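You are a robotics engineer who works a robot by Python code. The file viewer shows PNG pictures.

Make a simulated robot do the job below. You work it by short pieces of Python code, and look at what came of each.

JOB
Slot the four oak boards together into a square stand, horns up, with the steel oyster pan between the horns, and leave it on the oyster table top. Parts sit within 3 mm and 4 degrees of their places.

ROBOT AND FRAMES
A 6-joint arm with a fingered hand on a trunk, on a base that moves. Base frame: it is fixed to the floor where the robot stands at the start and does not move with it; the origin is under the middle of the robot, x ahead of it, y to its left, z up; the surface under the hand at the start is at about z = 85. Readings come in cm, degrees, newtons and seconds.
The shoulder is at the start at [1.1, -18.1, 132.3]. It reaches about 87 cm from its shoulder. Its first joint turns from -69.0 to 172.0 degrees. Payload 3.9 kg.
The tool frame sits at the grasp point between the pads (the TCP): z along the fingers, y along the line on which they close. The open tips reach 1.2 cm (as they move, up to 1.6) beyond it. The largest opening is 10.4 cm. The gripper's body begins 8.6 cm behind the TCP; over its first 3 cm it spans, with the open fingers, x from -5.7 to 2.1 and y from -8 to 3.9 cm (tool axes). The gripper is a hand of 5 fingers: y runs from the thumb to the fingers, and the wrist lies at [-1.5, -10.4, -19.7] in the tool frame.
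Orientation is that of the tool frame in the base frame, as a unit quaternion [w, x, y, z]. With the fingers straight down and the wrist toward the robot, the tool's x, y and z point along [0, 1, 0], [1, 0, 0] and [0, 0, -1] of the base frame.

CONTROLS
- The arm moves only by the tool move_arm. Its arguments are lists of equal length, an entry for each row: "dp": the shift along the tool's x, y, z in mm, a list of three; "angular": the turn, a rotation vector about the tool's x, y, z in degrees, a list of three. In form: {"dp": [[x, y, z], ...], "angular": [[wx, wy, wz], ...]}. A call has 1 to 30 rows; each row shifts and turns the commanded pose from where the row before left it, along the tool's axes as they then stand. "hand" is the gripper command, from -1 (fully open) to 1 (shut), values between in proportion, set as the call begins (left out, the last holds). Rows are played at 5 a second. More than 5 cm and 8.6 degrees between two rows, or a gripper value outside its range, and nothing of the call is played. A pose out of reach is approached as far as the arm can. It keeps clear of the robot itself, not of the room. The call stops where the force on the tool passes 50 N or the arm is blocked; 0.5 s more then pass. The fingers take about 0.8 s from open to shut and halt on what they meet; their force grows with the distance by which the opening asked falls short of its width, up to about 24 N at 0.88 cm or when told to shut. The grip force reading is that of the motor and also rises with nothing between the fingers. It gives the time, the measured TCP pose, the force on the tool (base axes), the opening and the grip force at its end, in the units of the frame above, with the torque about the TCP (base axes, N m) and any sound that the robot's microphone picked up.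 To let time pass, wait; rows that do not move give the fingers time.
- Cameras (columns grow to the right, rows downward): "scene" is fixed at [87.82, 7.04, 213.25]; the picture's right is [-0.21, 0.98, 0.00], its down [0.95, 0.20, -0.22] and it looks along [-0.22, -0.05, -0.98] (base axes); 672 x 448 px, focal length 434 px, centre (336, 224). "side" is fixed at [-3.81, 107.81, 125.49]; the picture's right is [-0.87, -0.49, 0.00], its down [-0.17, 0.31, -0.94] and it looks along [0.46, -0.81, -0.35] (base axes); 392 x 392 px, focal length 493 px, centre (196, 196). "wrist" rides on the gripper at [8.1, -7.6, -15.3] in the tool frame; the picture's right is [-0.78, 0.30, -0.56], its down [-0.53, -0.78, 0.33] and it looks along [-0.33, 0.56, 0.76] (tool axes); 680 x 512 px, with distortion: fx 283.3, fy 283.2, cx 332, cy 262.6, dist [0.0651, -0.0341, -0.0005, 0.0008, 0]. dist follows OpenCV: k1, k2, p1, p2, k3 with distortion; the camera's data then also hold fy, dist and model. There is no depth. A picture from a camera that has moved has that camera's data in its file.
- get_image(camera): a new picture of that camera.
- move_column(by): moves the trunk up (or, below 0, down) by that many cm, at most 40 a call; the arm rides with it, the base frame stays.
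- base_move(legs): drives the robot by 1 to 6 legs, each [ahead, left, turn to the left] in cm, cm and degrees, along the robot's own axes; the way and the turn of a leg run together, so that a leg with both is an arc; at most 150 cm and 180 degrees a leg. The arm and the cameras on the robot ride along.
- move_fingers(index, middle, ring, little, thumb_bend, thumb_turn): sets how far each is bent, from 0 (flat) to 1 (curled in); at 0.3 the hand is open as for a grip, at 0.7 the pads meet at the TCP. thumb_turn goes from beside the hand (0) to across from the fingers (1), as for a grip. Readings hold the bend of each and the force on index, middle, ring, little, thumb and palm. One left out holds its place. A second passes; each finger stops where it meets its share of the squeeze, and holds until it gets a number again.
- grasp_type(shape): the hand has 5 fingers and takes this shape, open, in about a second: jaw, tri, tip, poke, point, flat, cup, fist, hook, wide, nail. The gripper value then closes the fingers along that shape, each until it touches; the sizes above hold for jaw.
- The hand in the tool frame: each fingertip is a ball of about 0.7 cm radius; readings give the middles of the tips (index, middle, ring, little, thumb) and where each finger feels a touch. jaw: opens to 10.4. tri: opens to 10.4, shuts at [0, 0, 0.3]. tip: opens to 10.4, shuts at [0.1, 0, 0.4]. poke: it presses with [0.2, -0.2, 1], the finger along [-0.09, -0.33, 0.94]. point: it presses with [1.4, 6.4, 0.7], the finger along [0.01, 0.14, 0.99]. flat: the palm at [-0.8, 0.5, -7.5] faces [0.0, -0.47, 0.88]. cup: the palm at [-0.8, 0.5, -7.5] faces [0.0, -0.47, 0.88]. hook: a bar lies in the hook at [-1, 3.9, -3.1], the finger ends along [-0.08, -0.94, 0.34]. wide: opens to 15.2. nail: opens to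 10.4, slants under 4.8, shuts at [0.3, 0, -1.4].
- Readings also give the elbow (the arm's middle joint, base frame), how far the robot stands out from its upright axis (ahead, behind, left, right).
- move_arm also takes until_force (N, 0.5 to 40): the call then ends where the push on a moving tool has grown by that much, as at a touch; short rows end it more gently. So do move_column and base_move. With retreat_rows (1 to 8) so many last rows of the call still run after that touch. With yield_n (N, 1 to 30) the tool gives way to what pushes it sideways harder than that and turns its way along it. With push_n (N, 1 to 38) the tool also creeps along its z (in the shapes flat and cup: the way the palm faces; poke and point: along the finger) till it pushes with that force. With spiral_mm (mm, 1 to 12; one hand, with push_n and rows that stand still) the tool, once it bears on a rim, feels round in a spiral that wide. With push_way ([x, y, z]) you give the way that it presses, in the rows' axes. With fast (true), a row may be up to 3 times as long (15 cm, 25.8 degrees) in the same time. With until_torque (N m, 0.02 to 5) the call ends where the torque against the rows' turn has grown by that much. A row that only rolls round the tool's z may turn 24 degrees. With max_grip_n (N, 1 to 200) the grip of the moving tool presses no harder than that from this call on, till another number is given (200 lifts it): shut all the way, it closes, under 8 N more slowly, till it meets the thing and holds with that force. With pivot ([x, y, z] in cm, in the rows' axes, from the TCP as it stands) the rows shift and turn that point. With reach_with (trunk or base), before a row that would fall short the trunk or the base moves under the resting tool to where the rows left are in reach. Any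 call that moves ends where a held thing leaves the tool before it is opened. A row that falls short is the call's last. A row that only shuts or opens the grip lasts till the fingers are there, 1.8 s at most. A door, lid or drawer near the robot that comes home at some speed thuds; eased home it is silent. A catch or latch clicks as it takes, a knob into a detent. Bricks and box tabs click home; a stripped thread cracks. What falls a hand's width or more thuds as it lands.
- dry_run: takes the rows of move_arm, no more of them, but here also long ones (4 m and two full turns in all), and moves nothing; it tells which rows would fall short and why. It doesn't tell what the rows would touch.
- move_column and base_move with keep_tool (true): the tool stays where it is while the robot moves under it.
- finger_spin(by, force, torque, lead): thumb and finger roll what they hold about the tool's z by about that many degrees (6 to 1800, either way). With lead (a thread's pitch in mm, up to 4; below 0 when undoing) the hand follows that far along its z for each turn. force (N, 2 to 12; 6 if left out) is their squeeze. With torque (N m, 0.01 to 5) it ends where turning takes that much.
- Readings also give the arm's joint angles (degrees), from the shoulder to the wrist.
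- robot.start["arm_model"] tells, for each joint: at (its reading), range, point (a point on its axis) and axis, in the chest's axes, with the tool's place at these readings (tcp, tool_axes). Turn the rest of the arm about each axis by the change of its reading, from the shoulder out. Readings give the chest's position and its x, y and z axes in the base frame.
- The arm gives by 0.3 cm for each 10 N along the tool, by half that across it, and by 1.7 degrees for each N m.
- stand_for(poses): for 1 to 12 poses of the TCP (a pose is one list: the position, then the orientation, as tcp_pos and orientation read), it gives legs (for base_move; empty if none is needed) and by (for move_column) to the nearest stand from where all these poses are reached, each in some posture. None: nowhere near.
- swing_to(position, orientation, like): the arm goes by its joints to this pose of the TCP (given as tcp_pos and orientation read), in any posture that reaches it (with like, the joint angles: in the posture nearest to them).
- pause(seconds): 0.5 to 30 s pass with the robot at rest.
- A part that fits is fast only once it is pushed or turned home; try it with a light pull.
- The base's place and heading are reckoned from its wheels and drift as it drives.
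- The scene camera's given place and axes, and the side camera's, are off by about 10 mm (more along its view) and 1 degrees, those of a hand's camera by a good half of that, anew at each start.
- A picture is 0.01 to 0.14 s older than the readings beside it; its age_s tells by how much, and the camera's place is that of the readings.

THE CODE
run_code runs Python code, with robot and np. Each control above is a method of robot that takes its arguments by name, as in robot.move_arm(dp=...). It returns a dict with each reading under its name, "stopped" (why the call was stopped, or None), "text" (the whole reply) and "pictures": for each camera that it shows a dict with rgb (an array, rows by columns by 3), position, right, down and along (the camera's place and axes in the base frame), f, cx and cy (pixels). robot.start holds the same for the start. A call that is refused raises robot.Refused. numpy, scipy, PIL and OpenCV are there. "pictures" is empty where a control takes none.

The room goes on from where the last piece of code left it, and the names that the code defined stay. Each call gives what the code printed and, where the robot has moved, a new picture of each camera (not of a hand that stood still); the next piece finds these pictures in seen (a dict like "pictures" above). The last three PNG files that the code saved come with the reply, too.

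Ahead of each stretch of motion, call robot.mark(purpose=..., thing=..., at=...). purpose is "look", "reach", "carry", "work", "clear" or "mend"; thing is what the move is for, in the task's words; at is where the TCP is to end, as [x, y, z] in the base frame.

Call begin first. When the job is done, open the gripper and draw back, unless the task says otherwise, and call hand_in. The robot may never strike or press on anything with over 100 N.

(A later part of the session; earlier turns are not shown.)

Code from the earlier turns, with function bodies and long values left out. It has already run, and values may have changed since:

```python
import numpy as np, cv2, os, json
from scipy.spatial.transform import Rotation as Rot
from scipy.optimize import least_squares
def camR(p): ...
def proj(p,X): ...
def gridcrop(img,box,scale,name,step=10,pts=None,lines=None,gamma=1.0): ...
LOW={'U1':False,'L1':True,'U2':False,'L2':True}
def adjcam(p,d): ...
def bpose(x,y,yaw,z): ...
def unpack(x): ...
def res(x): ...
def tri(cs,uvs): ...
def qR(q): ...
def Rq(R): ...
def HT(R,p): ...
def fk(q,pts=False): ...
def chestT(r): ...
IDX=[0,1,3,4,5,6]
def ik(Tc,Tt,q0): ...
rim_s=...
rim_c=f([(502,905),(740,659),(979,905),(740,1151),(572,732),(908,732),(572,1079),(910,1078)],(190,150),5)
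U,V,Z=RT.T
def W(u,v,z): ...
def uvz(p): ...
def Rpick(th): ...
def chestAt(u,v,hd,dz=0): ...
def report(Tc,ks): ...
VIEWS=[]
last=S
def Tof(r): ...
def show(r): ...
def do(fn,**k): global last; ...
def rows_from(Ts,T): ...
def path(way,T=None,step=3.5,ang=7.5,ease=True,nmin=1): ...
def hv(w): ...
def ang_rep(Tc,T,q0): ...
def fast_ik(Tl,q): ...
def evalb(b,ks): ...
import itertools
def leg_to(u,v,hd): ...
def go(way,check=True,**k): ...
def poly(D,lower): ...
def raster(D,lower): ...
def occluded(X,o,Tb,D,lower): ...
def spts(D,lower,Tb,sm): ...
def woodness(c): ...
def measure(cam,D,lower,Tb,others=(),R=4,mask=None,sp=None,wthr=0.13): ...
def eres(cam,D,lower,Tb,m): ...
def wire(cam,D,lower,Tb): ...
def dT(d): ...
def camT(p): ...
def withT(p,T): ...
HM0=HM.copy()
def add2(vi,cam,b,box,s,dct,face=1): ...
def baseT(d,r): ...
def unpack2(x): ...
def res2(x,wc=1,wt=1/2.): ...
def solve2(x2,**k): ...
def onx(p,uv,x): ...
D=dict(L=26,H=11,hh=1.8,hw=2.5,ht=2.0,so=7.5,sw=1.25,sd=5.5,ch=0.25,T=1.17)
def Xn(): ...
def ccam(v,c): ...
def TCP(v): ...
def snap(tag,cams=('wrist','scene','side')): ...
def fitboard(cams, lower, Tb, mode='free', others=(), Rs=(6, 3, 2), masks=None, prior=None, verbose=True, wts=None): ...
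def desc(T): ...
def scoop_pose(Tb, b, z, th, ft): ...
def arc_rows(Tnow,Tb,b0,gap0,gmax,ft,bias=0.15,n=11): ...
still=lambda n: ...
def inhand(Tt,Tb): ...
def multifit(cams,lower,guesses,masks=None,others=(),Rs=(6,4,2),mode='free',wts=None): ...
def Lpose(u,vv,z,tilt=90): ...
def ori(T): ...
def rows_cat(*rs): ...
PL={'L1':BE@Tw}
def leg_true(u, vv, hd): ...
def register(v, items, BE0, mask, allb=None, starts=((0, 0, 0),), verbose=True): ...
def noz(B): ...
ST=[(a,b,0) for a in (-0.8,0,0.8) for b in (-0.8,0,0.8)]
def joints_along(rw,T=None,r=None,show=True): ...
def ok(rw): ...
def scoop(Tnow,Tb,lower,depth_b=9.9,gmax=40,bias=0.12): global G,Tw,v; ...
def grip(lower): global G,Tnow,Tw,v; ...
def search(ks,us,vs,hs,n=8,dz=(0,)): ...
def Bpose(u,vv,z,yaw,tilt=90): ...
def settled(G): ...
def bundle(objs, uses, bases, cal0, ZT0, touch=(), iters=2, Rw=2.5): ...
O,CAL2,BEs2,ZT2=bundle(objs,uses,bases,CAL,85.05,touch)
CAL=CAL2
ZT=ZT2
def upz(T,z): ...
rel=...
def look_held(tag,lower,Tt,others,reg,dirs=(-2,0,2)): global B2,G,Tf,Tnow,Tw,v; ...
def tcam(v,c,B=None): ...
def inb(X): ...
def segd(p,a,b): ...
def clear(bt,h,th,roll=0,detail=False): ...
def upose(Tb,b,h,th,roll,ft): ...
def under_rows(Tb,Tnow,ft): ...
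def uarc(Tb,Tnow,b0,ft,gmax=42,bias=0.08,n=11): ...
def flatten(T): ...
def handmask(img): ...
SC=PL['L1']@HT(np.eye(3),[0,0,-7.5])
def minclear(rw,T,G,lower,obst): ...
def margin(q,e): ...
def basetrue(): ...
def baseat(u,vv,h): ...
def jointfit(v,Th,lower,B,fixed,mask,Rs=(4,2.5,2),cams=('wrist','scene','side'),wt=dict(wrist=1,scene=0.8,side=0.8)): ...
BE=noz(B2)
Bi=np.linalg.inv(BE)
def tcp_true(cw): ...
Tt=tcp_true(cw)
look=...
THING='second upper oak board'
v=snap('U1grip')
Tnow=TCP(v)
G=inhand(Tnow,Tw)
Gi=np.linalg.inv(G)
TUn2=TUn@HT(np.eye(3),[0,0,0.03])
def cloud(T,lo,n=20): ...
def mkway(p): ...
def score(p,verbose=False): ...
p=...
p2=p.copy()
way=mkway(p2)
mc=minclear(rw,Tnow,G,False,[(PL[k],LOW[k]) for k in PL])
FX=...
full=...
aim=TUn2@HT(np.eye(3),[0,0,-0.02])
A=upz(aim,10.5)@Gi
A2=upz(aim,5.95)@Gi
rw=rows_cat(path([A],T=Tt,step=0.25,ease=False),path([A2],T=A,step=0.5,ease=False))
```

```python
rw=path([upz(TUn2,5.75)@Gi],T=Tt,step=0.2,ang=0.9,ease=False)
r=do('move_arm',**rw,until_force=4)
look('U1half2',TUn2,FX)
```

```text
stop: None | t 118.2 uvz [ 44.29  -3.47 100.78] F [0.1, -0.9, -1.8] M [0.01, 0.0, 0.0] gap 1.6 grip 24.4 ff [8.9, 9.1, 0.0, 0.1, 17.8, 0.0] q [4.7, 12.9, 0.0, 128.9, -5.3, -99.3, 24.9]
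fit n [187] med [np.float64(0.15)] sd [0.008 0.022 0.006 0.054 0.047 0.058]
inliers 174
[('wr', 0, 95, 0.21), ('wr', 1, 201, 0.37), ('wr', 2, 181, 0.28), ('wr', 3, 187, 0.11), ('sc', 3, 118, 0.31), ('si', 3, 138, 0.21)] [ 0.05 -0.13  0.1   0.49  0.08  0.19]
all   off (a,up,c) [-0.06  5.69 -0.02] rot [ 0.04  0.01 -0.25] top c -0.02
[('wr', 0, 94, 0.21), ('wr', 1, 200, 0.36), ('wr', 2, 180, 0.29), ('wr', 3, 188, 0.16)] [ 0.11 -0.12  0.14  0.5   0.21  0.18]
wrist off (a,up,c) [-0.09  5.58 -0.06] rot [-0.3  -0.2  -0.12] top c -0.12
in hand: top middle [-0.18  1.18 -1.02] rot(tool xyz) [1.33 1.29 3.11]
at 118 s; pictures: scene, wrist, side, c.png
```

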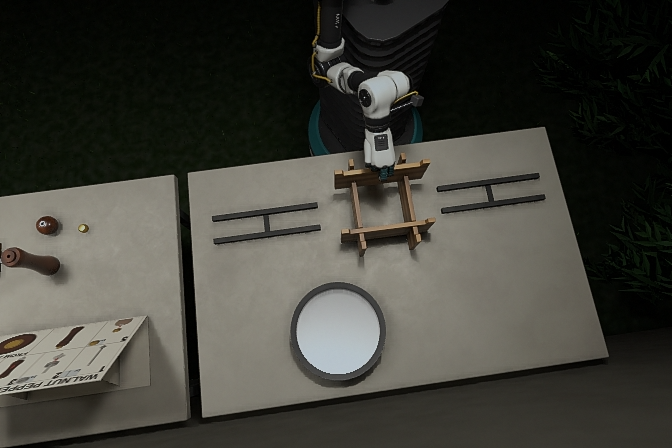

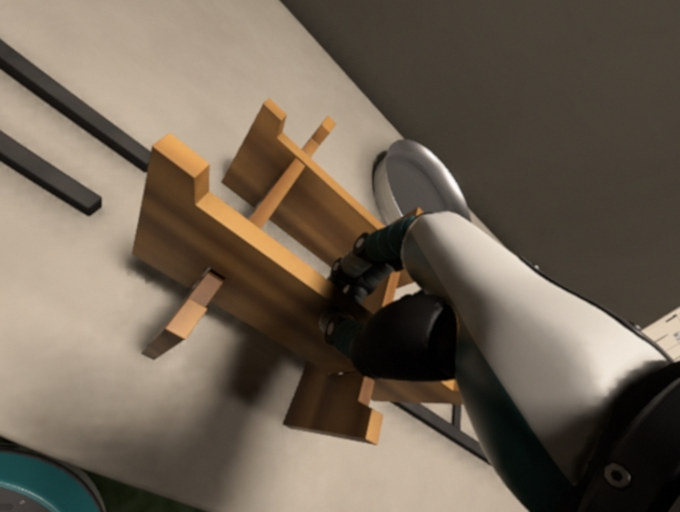

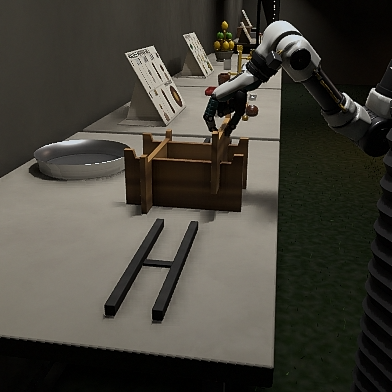

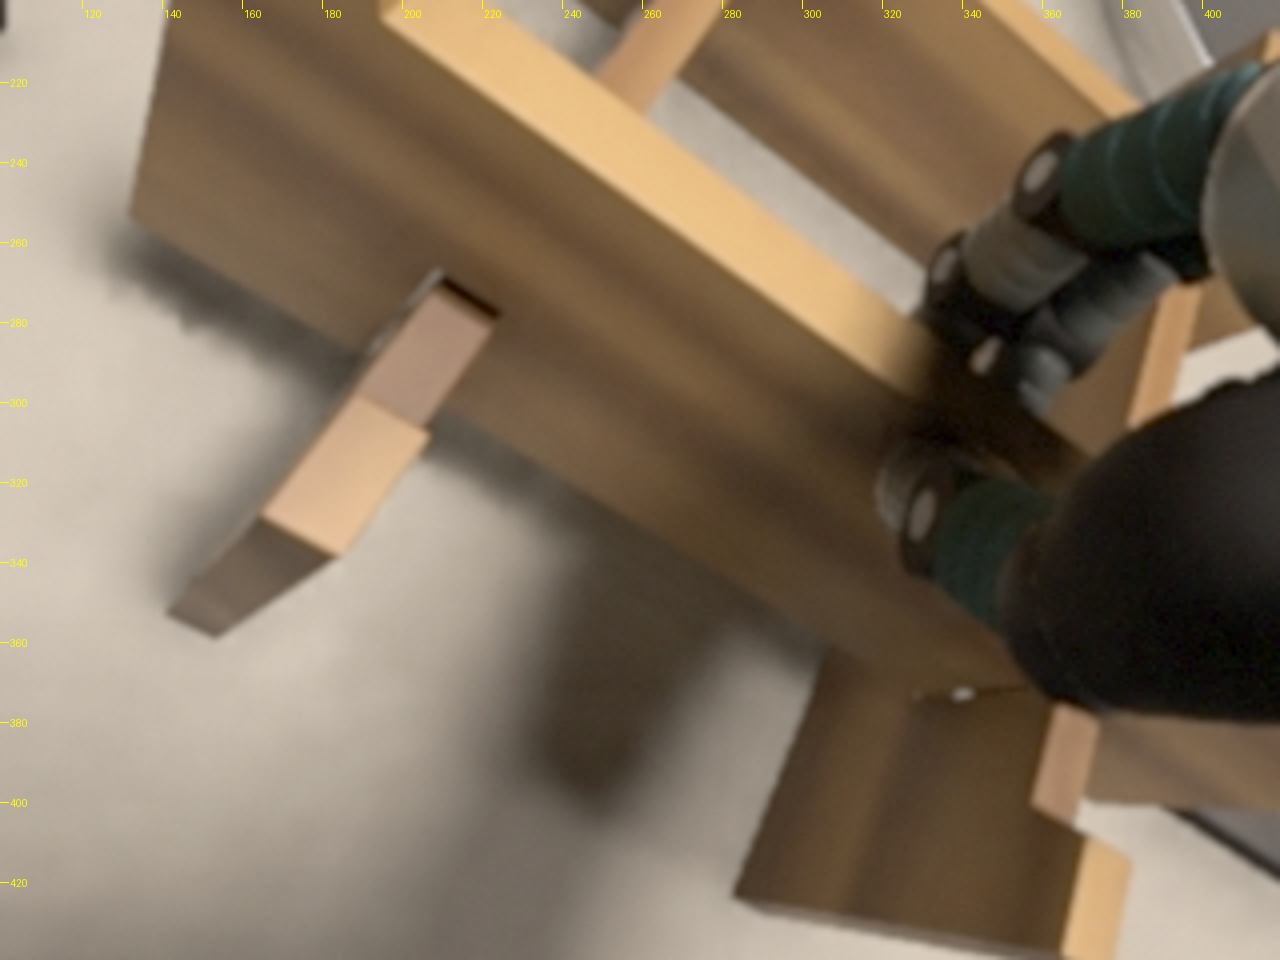

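```python
A=upz(TUn2,4.85)@Gi; A2=upz(TUn2,0.6)@Gi; A3=upz(TUn2,-0.5)@Gi
rw=rows_cat(path([A],T=Tt,step=0.22,ease=False),path([A2],T=A,step=0.48,ease=False),path([A3],T=A2,step=0.16,ease=False))
if ok(rw):
    r=do('move_arm',**rw,until_force=7); print([l for l in r['text'].split('\n') if 'touch' in l or 'sound' in l or 'hear' in l])
    look('U1home',TUn2,FX)
```

```text
stop: None | t 122.5 uvz [44.3  -3.69 94.98] F [-0.6, -0.1, 4.9] M [-0.01, 0.0, 0.0] gap 1.6 grip 24.5 ff [9.4, 9.7, 0.0, 0.1, 19.0, 0.0] q [-1.6, 11.5, 0.0, 122.9, -7.3, -87.0, 26.5]
['touch: [[0.8, 1.81, 0.3], [-0.9, 1.75, 0.28], -, -, [0.09, 0.51, 0.14]]']
fit n [159] med [np.float64(0.08)] sd [0.008 0.024 0.007 0.056 0.05  0.056]
inliers 137
[('wr', 0, 116, 0.17), ('wr', 1, 216, 0.45), ('wr', 2, 188, 0.33), ('wr', 3, 159, 0.08), ('sc', 3, 103, 0.17), ('si', 3, 117, 0.17)] [-0.11 -0.11  0.09  0.26  0.14  0.12]
all   off (a,up,c) [-0.   -0.02  0.  ] rot [-0.17  0.05 -0.46] top c -0.03
[('wr', 0, 116, 0.18), ('wr', 1, 216, 0.46), ('wr', 2, 188, 0.33), ('wr', 3, 158, 0.09)] [-0.11 -0.11  0.09  0.27  0.14  0.13]
wrist off (a,up,c) [-0.01 -0.06 -0.01] rot [-0.23  0.02 -0.45] top c -0.06
in hand: top middle [-0.22  1.16 -1.1 ] rot(tool xyz) [1.9  1.57 3.05]
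at 123 s; pictures: scene, wrist, side, c.png
```

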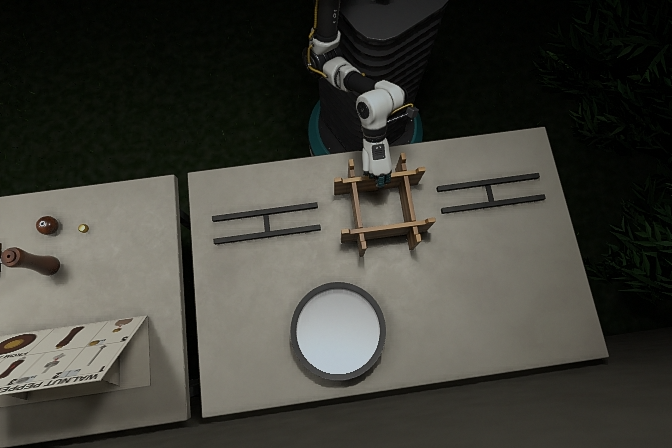

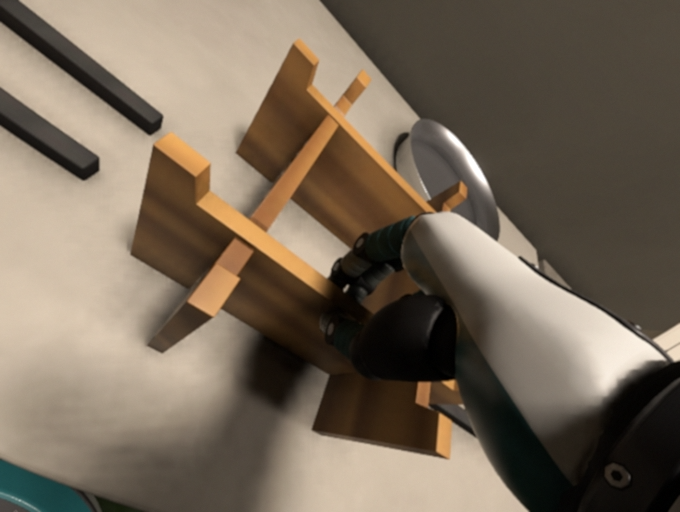

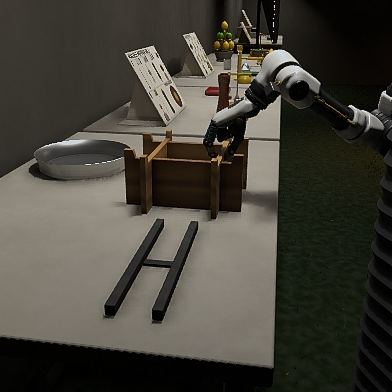

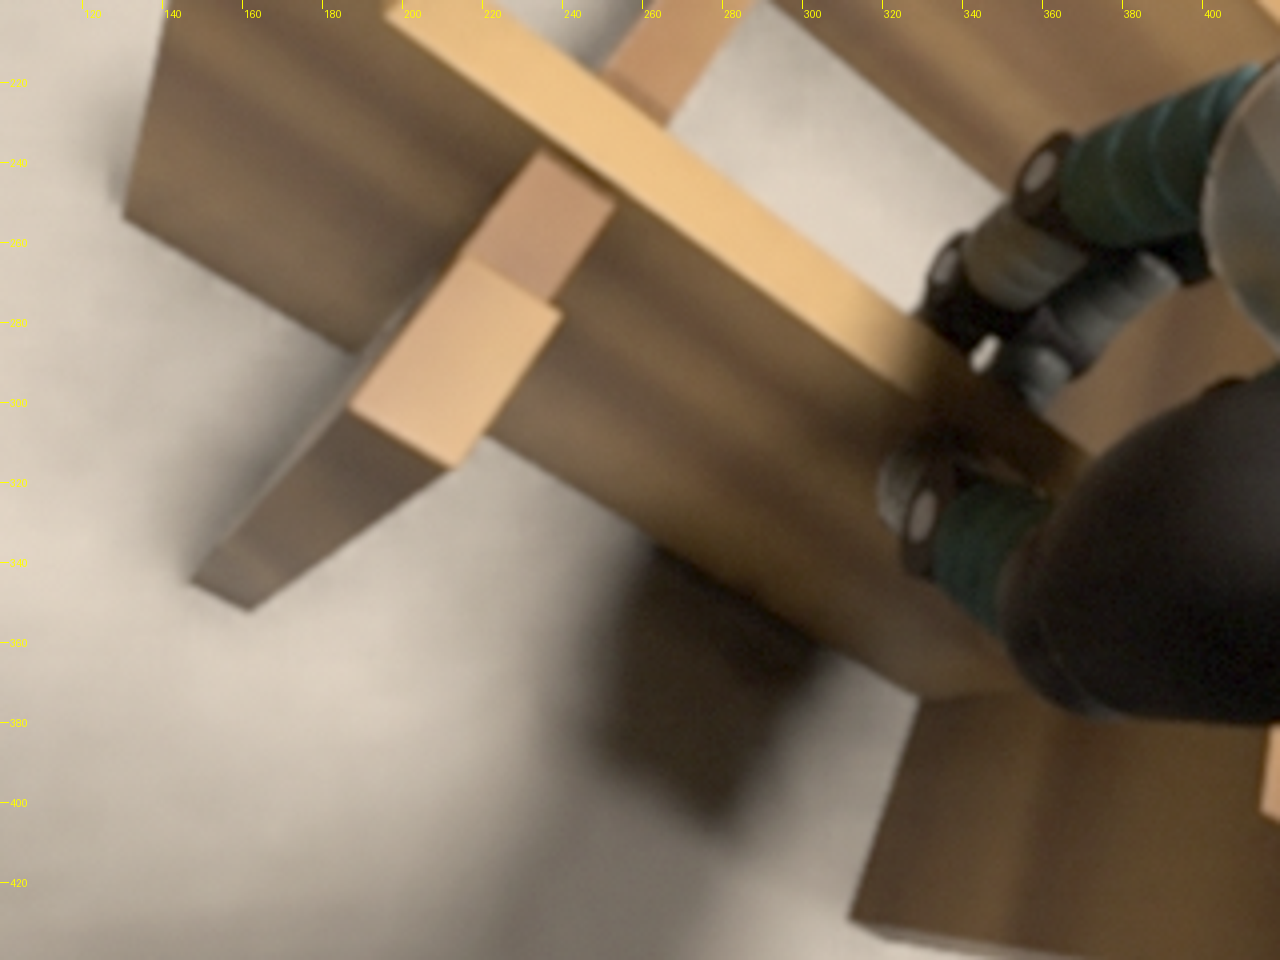

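```python
PL['U1']=TUn2.copy()
def V_(tag): return [a for a in VIEWS if a['tag']==tag][-1]
pc=np.array([87.15,7.43]); 
def circ(c,z,R,n=200):
    t=np.linspace(0,2*np.pi,n); return np.c_[c[0]+R*np.cos(t),c[1]+R*np.sin(t),z+0*t]
def vis(cam,X):
    cz=(X-cam['position'])@camR(cam).T; ok_=(cz[:,2]>2)&(np.hypot(cz[:,0],cz[:,1])<1.6*cz[:,2]); uv=proj(cam,X)
    return [uv[i:i+2] for i in range(len(uv)-1) if ok_[i] and ok_[i+1]]
rim_w={}
def r_(z):
    out=[]
    for cam_,pp in ((ccam(VIEWS[0],'side'),rim_s),(ccam(VIEWS[0],'scene'),rim_c)):
        c=proj(cam_,circ(z[:2],z[2],z[3],3000)); out+=[np.min(np.linalg.norm(c-p,axis=1)) for p in pp]
    return out
s=least_squares(r_,[87.4,7.6,89.5,13.1],diff_step=1e-3); print(s.x,uvz(np.r_[s.x[:3]])); pz=s.x
c1=tcam(V_('U1tilt'),'wrist',BE); c2=tcam(V_('L1free'),'wrist',BEs2['A']); c3=tcam(VIEWS[-1],'wrist',BE)
gridcrop(c1['rgb'],(560,140,680,380),5,'a.png',10,lines=vis(c1,circ(pz,pz[2],pz[3]))+vis(c1,circ(pz,85.01,11.7)))
gridcrop(c2['rgb'],(330,380,520,512),6,'b.png',10,lines=vis(c2,circ(pz,pz[2],pz[3]))+vis(c2,circ(pz,85.01,11.7)))
gridcrop(c3['rgb'],(380,105,510,245),8,'c.png',10,lines=vis(c3,circ(pz,pz[2],pz[3]))+vis(c3,circ(pz,85.01,11.7)))
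```

```text
[87.67588124  7.72823098 89.56729007 13.15836407] [ 85.11821904 -22.39809126  89.56729007]
at 123 s; pictures: a.png, b.png, c.png
```

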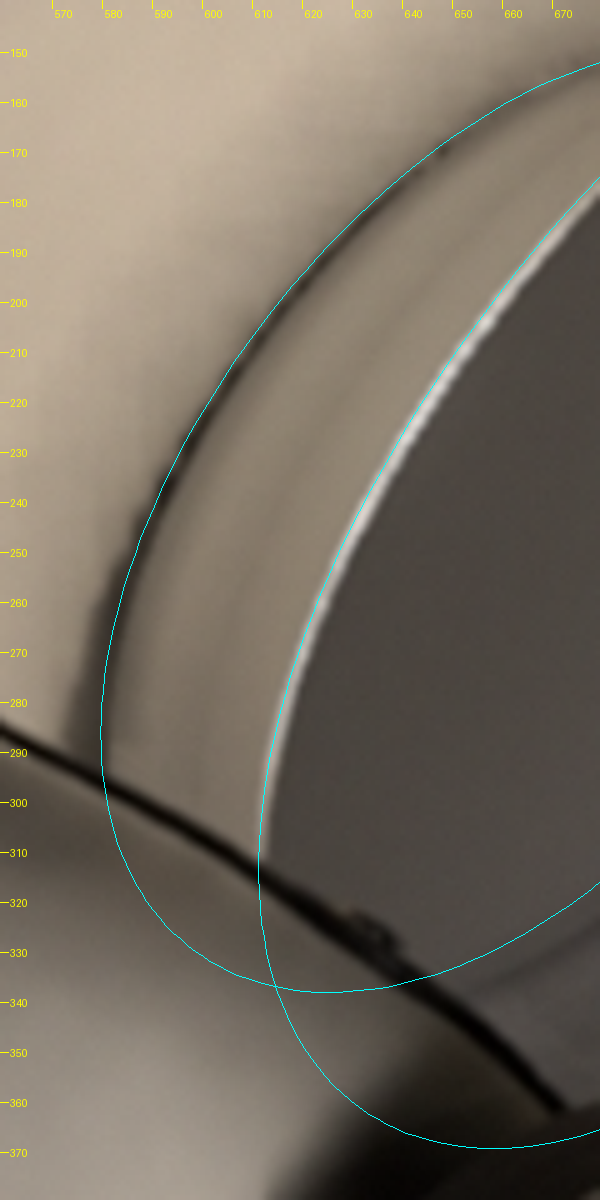

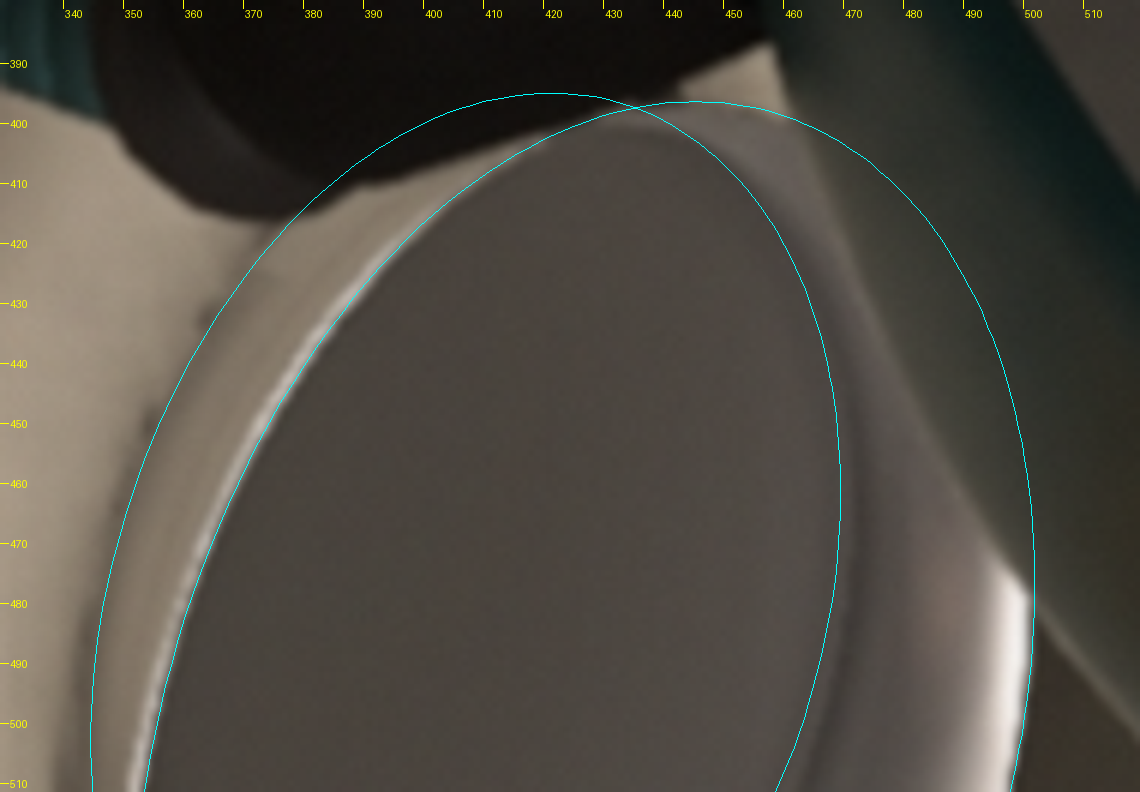

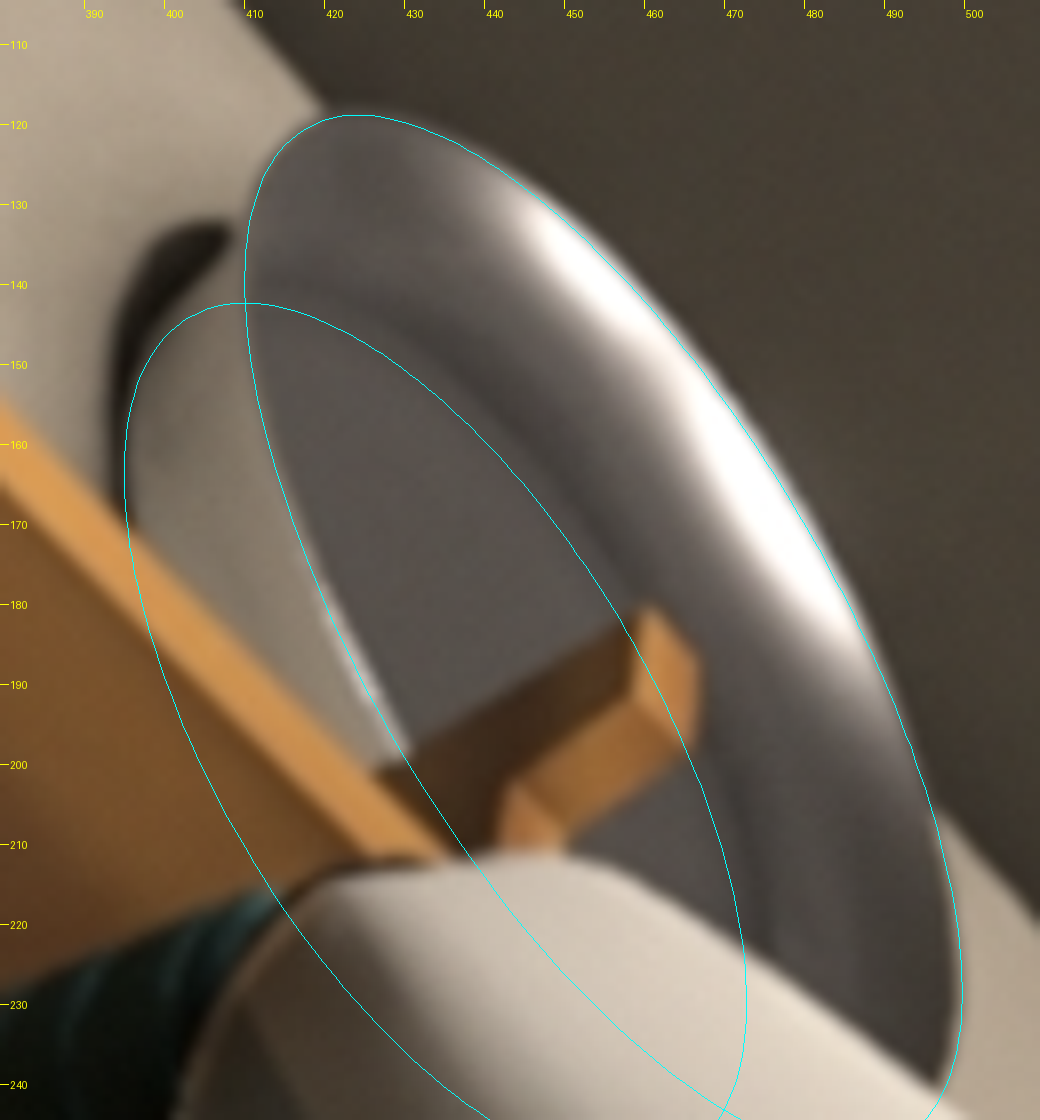

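```python
ct=withT(v['wrist'],Xn()@CAL['wrist'])
for tag,ip,mcp in (('L1grip',(329,340),None),('U2grip',(330.5,331.5),None),('L1pre',(318,372.5),None)):
    print(tag,onx(ct,[ip],0.85).round(2),V_(tag)['r']['fingertips'][4])
PC=np.r_[pz[0],pz[1],ZT]; SCc=SC[:3,3].copy(); print(uvz(SCc))
def rimpose(c,phi,th,r=12.2,h=1.7):
    Rz=Rot.from_euler('z',phi-90,degrees=True).as_matrix()
    return HT(Rz@Rpick(th),c+Rz@V*r+Z*h)
def qs(b,Ts,q7):
    Ti=np.linalg.inv(chestAt(*b)); q=[40,25,0,60,10,-80,q7]; out=[]
    for T in Ts:
        qq,e=fast_ik(Ti@T,q); out.append((margin(qq,e),qq[IDX].round(0)))
        if e<0.1: q=qq
    return out
for phi,phi2,q7 in ((120,90,-110),(135,90,-120),(150,90,-130),(215,270,140),(230,270,130)):
    R_=[]
    Ts=[rimpose(PC,phi,50),rimpose(PC+Z*6,phi,50),rimpose(PC+Z*14.5,phi,36),rimpose(SCc+Z*14.5,phi2,36),rimpose(SCc+Z*11,phi2,36)]
    for b in itertools.product([-1,4],[-20,-10,0,10,20],[30,45,60,75],[0,-8]):
        m=[a[0] for a in qs(b,Ts,q7)]; R_.append((round(float(min(m[:3])),1),b,np.round(m)))
    R_.sort(key=lambda a:-a[0]); print(phi,phi2)
    for a in R_[:5]: print('  ',a)
```

```text
L1grip [[ 0.85 -1.76 -1.69]] [0.09, -0.46, -0.06]
Traceback (most recent call last):
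  File "code70", line 4, in <module>
    print(tag,onx(ct,[ip],0.85).round(2),V_(tag)['r']['fingertips'][4])
                                         ~~^^^^^
  File "code69", line 3, in V_
    def V_(tag): return [a for a in VIEWS if a['tag']==tag][-1]
                        ~~~~~~~~~~~~~~~~~~~~~~~~~~~~~~~~~~~^^^^
IndexError: list index out of range
at 123 s; pictures: none, as the robot has not moved
```

```python
print(onx(ct,[(330.5,331.5)],0.85).round(2),V_('grip')['r']['fingertips'][4],onx(ct,[(318,372.5)],0.8).round(2),onx(ct,[(305,410)],0.8).round(2))
PC=np.r_[pz[0],pz[1],ZT]; SCc=SC[:3,3].copy(); print(uvz(SCc))
def rimpose(c,phi,th,r=12.2,h=1.7):
    Rz=Rot.from_euler('z',phi-90,degrees=True).as_matrix()
    return HT(Rz@Rpick(th),c+Rz@V*r+Z*h)
def qs(b,Ts,q7):
    Ti=np.linalg.inv(chestAt(*b)); q=[40,25,0,60,10,-80,q7]; out=[]
    for T in Ts:
        qq,e=fast_ik(Ti@T,q); out.append((margin(qq,e),qq[IDX].round(0)))
        if e<0.1: q=qq
    return out
for phi,phi2,q7 in ((120,90,-110),(135,90,-120),(150,90,-130),(215,270,140),(230,270,130)):
    R_=[]
    Ts=[rimpose(PC,phi,50),rimpose(PC+Z*6,phi,50),rimpose(PC+Z*14.5,phi,36),rimpose(SCc+Z*14.5,phi2,36),rimpose(SCc+Z*11,phi2,36)]
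    for b in itertools.product([-1,4],[-30,-20,-10,0,10],[30,45,60,75],[0,-8]):
        m=[a[0] for a in qs(b,Ts,q7)]; R_.append((round(float(min(m[:3])),1),b,np.round(m)))
    R_.sort(key=lambda a:-a[0]); print(phi,phi2)
    for a in R_[:5]: print('  ',a)
```

```text
[[ 0.85 -1.23 -1.55]] [0.03, 0.07, 0.08] [[ 0.8  -3.53 -1.55]] [[ 0.8  -5.33 -1.46]]
[52.12620125 -4.96395247 85.01465159]
120 90
   (1.7, (4, 0, 75, 0), array([  2.,   6.,   6., -25., -20.]))
   (0.9, (4, -10, 75, -8), array([  7.,  10.,   1., -27., -23.]))
   (0.9, (4, 0, 75, -8), array([  5.,   2.,   1., -37., -32.]))
   (-5.2, (4, 10, 60, -8), array([ -5.,   4.,   6., -33., -28.]))
   (-10.4, (4, 10, 75, 0), array([  1.,  -2., -10., -44., -46.]))
135 90
   (6.6, (4, -10, 75, 0), array([ 14.,  11.,   7., -17., -12.]))
   (3.5, (4, 10, 60, -8), array([ 10.,   8.,   3., -33., -28.]))
   (3.4, (-1, -10, 75, -8), array([  3.,  10.,   4., -22., -18.]))
   (3.3, (4, 10, 60, 0), array([  3.,  11.,   9., -22., -16.]))
   (2.8, (4, -10, 60, -8), array([  7.,   9.,   3., -18., -18.]))
150 90
   (10.1, (4, 0, 60, 0), array([ 16.,  15.,  10., -15., -10.]))
   (7.7, (4, -10, 60, 0), array([ 11.,  15.,   8., -17., -17.]))
   (5.6, (-1, -10, 75, 0), array([  8.,   9.,   6., -12.,  -7.]))
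   (5.5, (-1, 0, 60, -8), array([  7.,  11.,   6., -20., -16.]))
   (5.0, (4, -20, 75, 0), array([16., 14.,  5., -7., -7.]))
215 270
   (6.8, (4, 0, 45, -8), array([  8.,  11.,   7., -54., -53.]))
   (1.5, (4, -10, 45, 0), array([ 1., 11.,  3.,  7.,  8.]))
   (1.0, (4, -10, 45, -8), array([12.,  7.,  1.,  4.,  5.]))
   (-0.2, (4, -20, 45, 0), array([ -0.,   7.,   1., -12.,  -6.]))
   (-0.3, (4, -20, 45, -8), array([  7.,   6.,  -0., -24., -19.]))
230 270
   (2.3, (4, -30, 60, 0), array([ 5., 13.,  2., -8., -2.]))
   (2.2, (4, -20, 60, 0), array([10., 14.,  2.,  2.,  7.]))
   (1.4, (4, -20, 45, -8), array([  1.,   8.,   7., -24., -19.]))
   (-0.4, (4, -30, 60, -8), array([ 12.,   6.,  -0., -20., -15.]))
   (-0.8, (4, -10, 45, -8), array([-1.,  6.,  9.,  4.,  5.]))
at 123 s; pictures: none, as the robot has not moved
```

```python
R_=[]
for phi in (205,215,225,235):
  for phi2 in (262,272):
    Ts=[rimpose(PC,phi,47,12.3,2.4),rimpose(PC+Z*6,phi,47,13),rimpose(PC+Z*13,phi+10,34,12,2.4),rimpose(SCc+Z*14.3,phi2,34,12,2.4),rimpose(SCc+Z*11,phi2,34,12,2.4)]
    for b in itertools.product([1,4,7],[-20,-15,-10,-5],[42,48,54,60],[0,-4]):
        o=qs(b,Ts,135); m=[a[0] for a in o]; R_.append((round(float(min(m)),1),phi,phi2,b,np.round(m),o))
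R_.sort(key=lambda a:-a[0])
for a in R_[:10]: print(a[:5])
print([x_[1] for x_ in R_[0][5]])
R2=[]
Ts=[rimpose(SCc+Z*14.3,90,34,12,2.4),rimpose(SCc+Z*11,90,34,12,2.4)]
for b in itertools.product([-18,-12,-6,0],[0,10,20,30,40],[30,40,50,60],[0]):
    o=qs(b,Ts,-80); m=[a[0] for a in o]; R2.append((round(float(min(m)),1),b,[x_[1] for x_ in o]))
R2.sort(key=lambda a:-a[0])
for a in R2[:5]: print(a)
```

```text
(5.2, 215, 272, (1, -15, 54, 0), array([ 7.,  5., 11.,  5.,  9.]))
(4.3, 215, 272, (1, -10, 48, -4), array([ 4., 12., 14.,  4.,  7.]))
(3.6, 225, 272, (1, -20, 60, 0), array([ 6., 12.,  7.,  4.,  8.]))
(3.6, 225, 272, (7, -15, 48, 0), array([16., 15., 13.,  4.,  5.]))
(3.6, 235, 272, (7, -15, 48, 0), array([ 7., 16., 14.,  4.,  5.]))
(3.1, 205, 272, (4, -5, 42, 0), array([ 6.,  3.,  9.,  6., 10.]))
(3.1, 215, 262, (4, -10, 42, 0), array([ 3., 13., 19.,  3.,  6.]))
(3.1, 215, 272, (1, -20, 54, 0), array([ 6.,  3., 10.,  3.,  6.]))
(3.1, 215, 272, (4, -10, 48, 0), array([11.,  8., 12.,  3.,  7.]))
(3.1, 225, 272, (4, -20, 54, 0), array([11., 12., 12.,  3.,  6.]))
[array([ 40.,  30.,  45.,  25., -84., 158.]), array([ 37.,  33.,  59.,  28., -94., 163.]), array([ 33.,  44.,  71.,  46., -90., 156.]), array([  3.,  52., 123.,  68., -96., 152.]), array([  2.,  47., 120.,  62., -95., 147.])]
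(8.1, (-18, 30, 60, 0), [array([  46.,   36.,   51.,    6., -107.,  -77.]), array([  44.,   35.,   48.,    6., -102.,  -76.])])
(8.0, (-12, 40, 40, 0), [array([  51.,   21.,   51.,   -6., -104.,  -88.]), array([  50.,   21.,   47.,   -6., -100.,  -87.])])
(7.3, (-12, 30, 40, 0), [array([  53.,   11.,   50.,  -13., -107.,  -82.]), array([  52.,   11.,   46.,  -12., -102.,  -81.])])
(7.1, (-18, 40, 60, 0), [array([  40.,   47.,   50.,   16., -102.,  -82.]), array([ 40.,  45.,  46.,  15., -97., -82.])])
(5.1, (-6, 40, 30, 0), [array([  47.,   10.,   63.,  -13., -110.,  -92.]), array([  45.,   10.,   60.,  -12., -105.,  -90.])])
at 123 s; pictures: none, as the robot has not moved
```

```python
for b in [(2,-14,52,0),(2,-12,50,0),(2,-13,52,0),(2,-15,53,0)]:
    for phi in (216,222):
        Ts=[rimpose(PC,phi,47,12.3,2.4),rimpose(PC+Z*6,phi,47,13),rimpose(PC+Z*13,phi+10,34,12,2.4),rimpose(SCc+Z*14.3,272,34,12,2.4),rimpose(SCc+Z*11,272,34,12,2.4)]
        o=qs(b,Ts,135); print(b,phi,np.round([a[0] for a in o]),o[0][1],o[3][1])
Tnow=TCP(v)
up=upz(Tnow,3.0); up[:3,3]+=U*0.4; up2=upz(Tnow,7.5); up2[:3,3]+=W(1.5,-1.0,0)
robot.mark(purpose='clear',thing=THING,at=[float(a) for a in up2[:3,3]])
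rw=rows_cat(still(2),path([up,up2],T=Tnow,step=2.4))
if ok(rw):
    r=do('move_arm',**still(2),max_grip_n=2)
    r=do('move_arm',**rw,hand=hv(5.0),max_grip_n=200)
    v=snap('U1free'); Tnow=TCP(v)
    for k in PL:
        Tf,ms=fitboard([ccam(v,'scene'),ccam(v,'side')],LOW[k],PL[k],'flat',others=[(PL[j],LOW[j]) for j in PL if j!=k],Rs=(4,2),prior=[2,2,0.3,10]); print(k,rel(Tf,PL[k]))
```

```text
(2, -14, 52, 0) 216 [ 8.  7. 12.  7. 10.] [ 40.  29.  47.  24. -84. 157.] [  4.  50. 124.  67. -98. 151.]
(2, -14, 52, 0) 222 [ 2. 13. 12.  7. 10.] [ 44.  30.  38.  24. -82. 147.] [  4.  50. 124.  67. -98. 151.]
(2, -12, 50, 0) 216 [ 5. 10. 13.  6. 10.] [ 43.  28.  42.  23. -83. 153.] [  5.  50. 123.  68. -98. 148.]
(2, -12, 50, 0) 222 [-3. 10. 13.  6. 10.] [ 49.  29.  31.  22. -79. 143.] [  5.  50. 123.  68. -98. 148.]
(2, -13, 52, 0) 216 [ 8.  8. 11.  4.  7.] [ 39.  30.  47.  25. -84. 156.] [  2.  55. 124.  70. -93. 151.]
(2, -13, 52, 0) 222 [ 2. 13. 11.  4.  7.] [ 44.  31.  38.  25. -81. 146.] [  2.  55. 124.  70. -93. 151.]
(2, -15, 53, 0) 216 [ 9.  6. 11.  7. 10.] [ 38.  29.  49.  25. -85. 158.] [  4.  50. 124.  66. -98. 152.]
(2, -15, 53, 0) 222 [ 4. 14. 11.  7. 10.] [ 43.  30.  41.  25. -83. 149.] [  4.  50. 124.  66. -98. 152.]
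stop: None | t 123.4 uvz [44.31 -3.64 94.81] F [0.8, -0.3, 1.3] M [0.0, -0.07, 0.02] gap 1.54 grip 3.3 ff [0.5, 1.5, 0.1, 0.0, 1.1, 0.1] q [-1.7, 11.4, 0.0, 122.8, -7.3, -86.9, 26.5]
stop: None | t 126.9 uvz [ 45.88  -4.39 102.13] F [1.1, 0.8, 0.4] M [0.01, 0.01, 0.04] gap 5.02 grip 0.1 ff [0.0, 0.1, 0.1, 0.0, 0.1, 0.1] q [7.0, 17.9, 0.0, 127.9, -0.9, -100.8, 27.2]
fit n [38, 71] med [np.float64(0.13), np.float64(0.08)] sd [0.021 0.021 0.033 0.133]
L1 off (a,up,c) [-0.1  -0.03 -0.03] rot [0. 0. 0.] top c -0.03
fit n [91, 136] med [np.float64(0.1), np.float64(0.12)] sd [0.014 0.011 0.013 0.082]
L2 off (a,up,c) [-0.06  0.01 -0.04] rot [-0.   -0.13 -0.  ] top c -0.04
fit n [68, 131] med [np.float64(0.16), np.float64(0.11)] sd [0.026 0.05  0.019 0.073]
U2 off (a,up,c) [ 0.06 -0.01  0.04] rot [-0.   -0.24  0.  ] top c 0.04
fit n [107, 122] med [np.float64(0.09), np.float64(0.12)] sd [0.013 0.022 0.025 0.054]
U1 off (a,up,c) [0.09 0.03 0.07] rot [-0.   -0.19  0.  ] top c 0.07
at 127 s; pictures: scene, wrist, side
```

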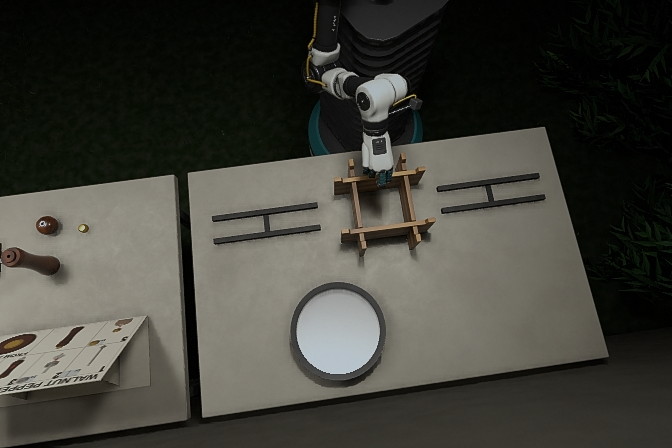

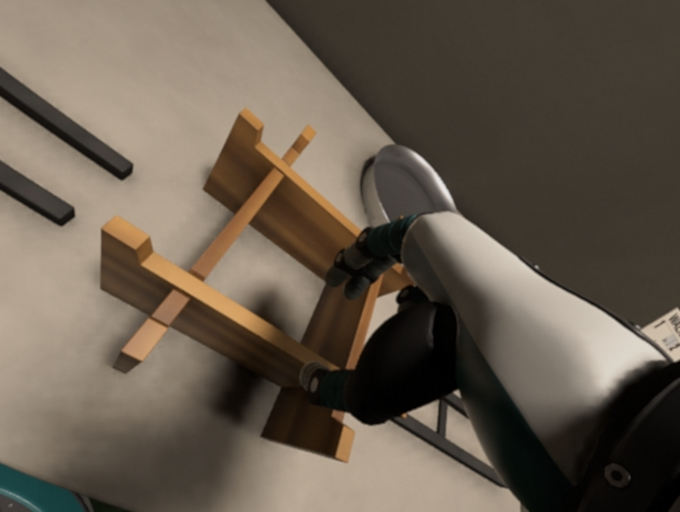

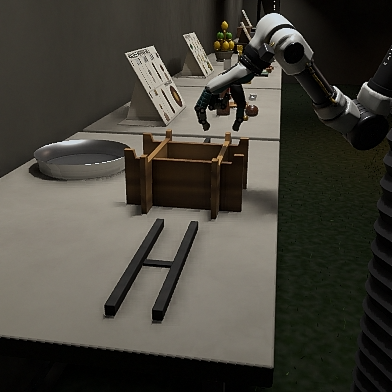

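```python
THING='steel oyster pan'; PHI=217
print(uvz(last['elbow']))
robot.mark(purpose='reach',thing=THING,at=[float(a) for a in rimpose(PC,PHI,47,12.3,2.4)[:3,3]])
r=do('base_move',legs=[leg_true(1.8,-15,53)]); print(r['robot x, y, heading'])
v=snap('baseE'); Tnow=TCP(v)
FX=[(PL[k],LOW[k]) for k in PL]
BE=noz(register(v,FX,BE,HM0,starts=ST)); Bi=np.linalg.inv(BE); bt=basetrue(); print(uvz(bt[:3,3]),np.degrees(np.arctan2(bt[1,0],bt[0,0])),uvz((BE@Tnow)[:3,3]))
cw=tcam(v,'wrist',BE)
gridcrop(v['wrist']['rgb'],(0,60,560,512),2.2,'c.png',20,lines=sum([wire(cw,D,l,T) for T,l in FX],[])+vis(cw,circ(pz,pz[2],pz[3])))
```

```text
[ 13.97166025 -16.70367654 101.49      ]
stop: None | t 129.5 uvz [ 56.48 -18.56 102.01] F [0.2, -0.2, -0.6] M [0.01, 0.0, -0.01] gap 5.02 grip 0.0 ff [0.1, 0.1, 0.1, 0.0, 0.0, 0.0] q [6.9, 18.2, 0.0, 127.9, -0.7, -100.7, 27.4]
[8.13, -13.06, 55.2]
register inliers 379 of 516 med 0.24 shift [ 0.08 -0.06 -0.02] yaw -1.65 z -0.02
[  2.26514243 -15.17154088   0.        ] 53.5491620876636 [ 55.28442844 -20.27692479 102.02919712]
at 129 s; pictures: scene, wrist, side, c.png
```

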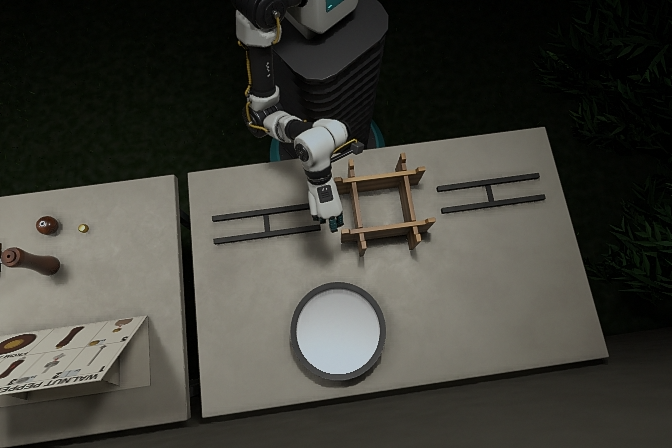

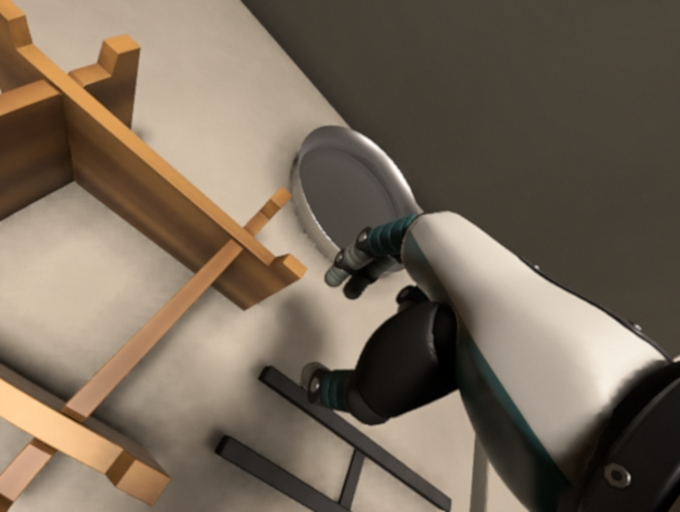

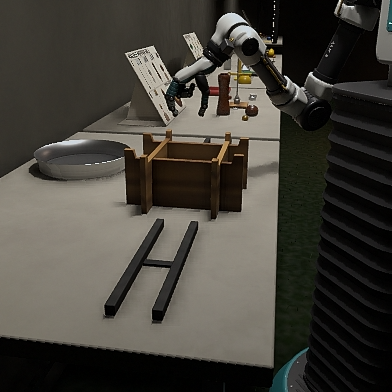

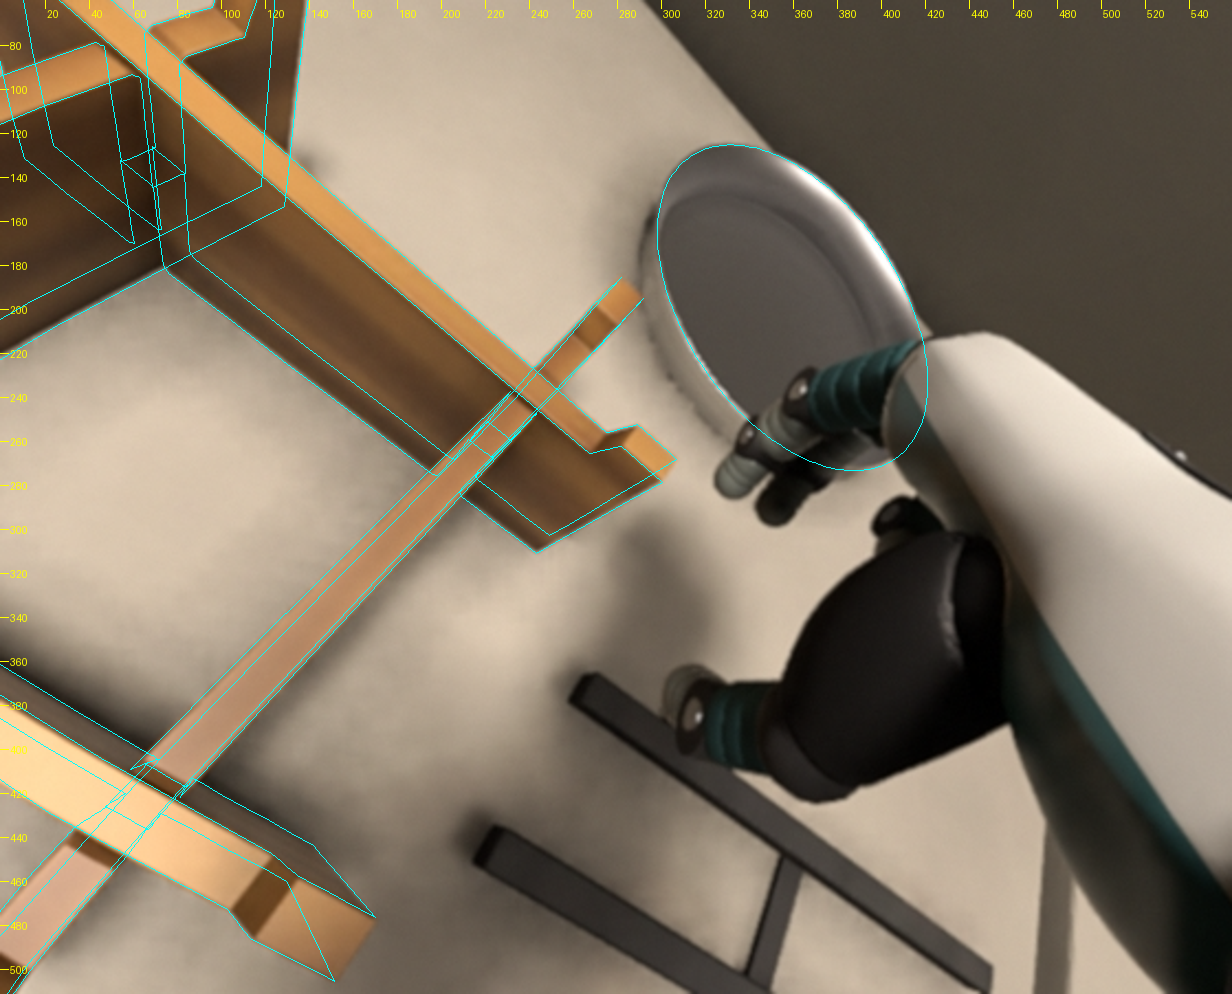

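```python
ftP=np.array([0.0,1.65,0.42])
def wallpose(c,phi,th,h,off,ft=ftP):
    Rz=Rot.from_euler('z',phi-90,degrees=True).as_matrix(); R=Rz@Rpick(th)
    p=c+Rz@V*(11.65+0.334*h+0.654-0.03+off)+Z*h
    return HT(R,p-R@ft)
pre=Bi@wallpose(PC,PHI,47,5.6,0.45)
m1=Bi@HT(Rot.from_euler('z',290-90,degrees=True).as_matrix()@Rpick(68),W(67.5,-28,100.5))
rw=path([m1,pre],T=Tnow,step=3,ang=7.4); print(len(rw['dp'])); print(joints_along(rw).round(0).T)
if ok(rw):
    r=do('move_arm',**rw,hand=hv(2.0)); print(r['fingertips'])
    v=snap('panpre'); Tnow=TCP(v); cw=tcam(v,'wrist',BE)
    gridcrop(v['wrist']['rgb'],(0,60,680,512),2,'c.png',20,lines=vis(cw,circ(pz,pz[2],pz[3]))+vis(cw,circ(pz,85.01,11.65)))
```

```text
24
q min [   8.   19.   67.   -1. -118.   30.] max [ 35.  34. 127.  31. -96. 164.] end [ 31.  34.  67.  31. -96. 164.]
[[   8.    9.   11.   13.   15.   18.   20.   22.   25.   27.   30.   33.
    34.   35.   35.   35.   35.   34.   34.   33.   33.   32.   32.   31.]
 [  19.   20.   22.   24.   25.   26.   27.   28.   28.   29.   29.   29.
    30.   31.   32.   32.   33.   34.   34.   34.   34.   34.   34.   34.]
 [ 127.  125.  121.  118.  115.  111.  107.  103.   98.   94.   89.   84.
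    81.   80.   78.   76.   75.   73.   72.   71.   69.   68.   67.   67.]
 [  -1.   -0.    1.    1.    2.    3.    4.    5.    6.    7.    9.   10.
    12.   14.   17.   19.   21.   23.   25.   27.   29.   30.   31.   31.]
 [-101. -103. -105. -107. -109. -110. -112. -114. -115. -116. -117. -118.
  -118. -117. -115. -114. -112. -110. -107. -105. -102.  -99.  -97.  -96.]
 [  30.   35.   41.   47.   53.   58.   63.   69.   74.   79.   84.   89.
    95.  102.  109.  116.  123.  130.  137.  144.  150.  157.  162.  164.]]
NOT OK: would fall short: row 11, 12 (row 11: joint 5 at its end (1 is at the shoulder); short by 0.9 cm and 7.0 degrees; another posture of the arm reaches the last pose; with reach_with the robot looks for a place from which the rows are in reach)
at 129 s; pictures: scene, wrist, side
```

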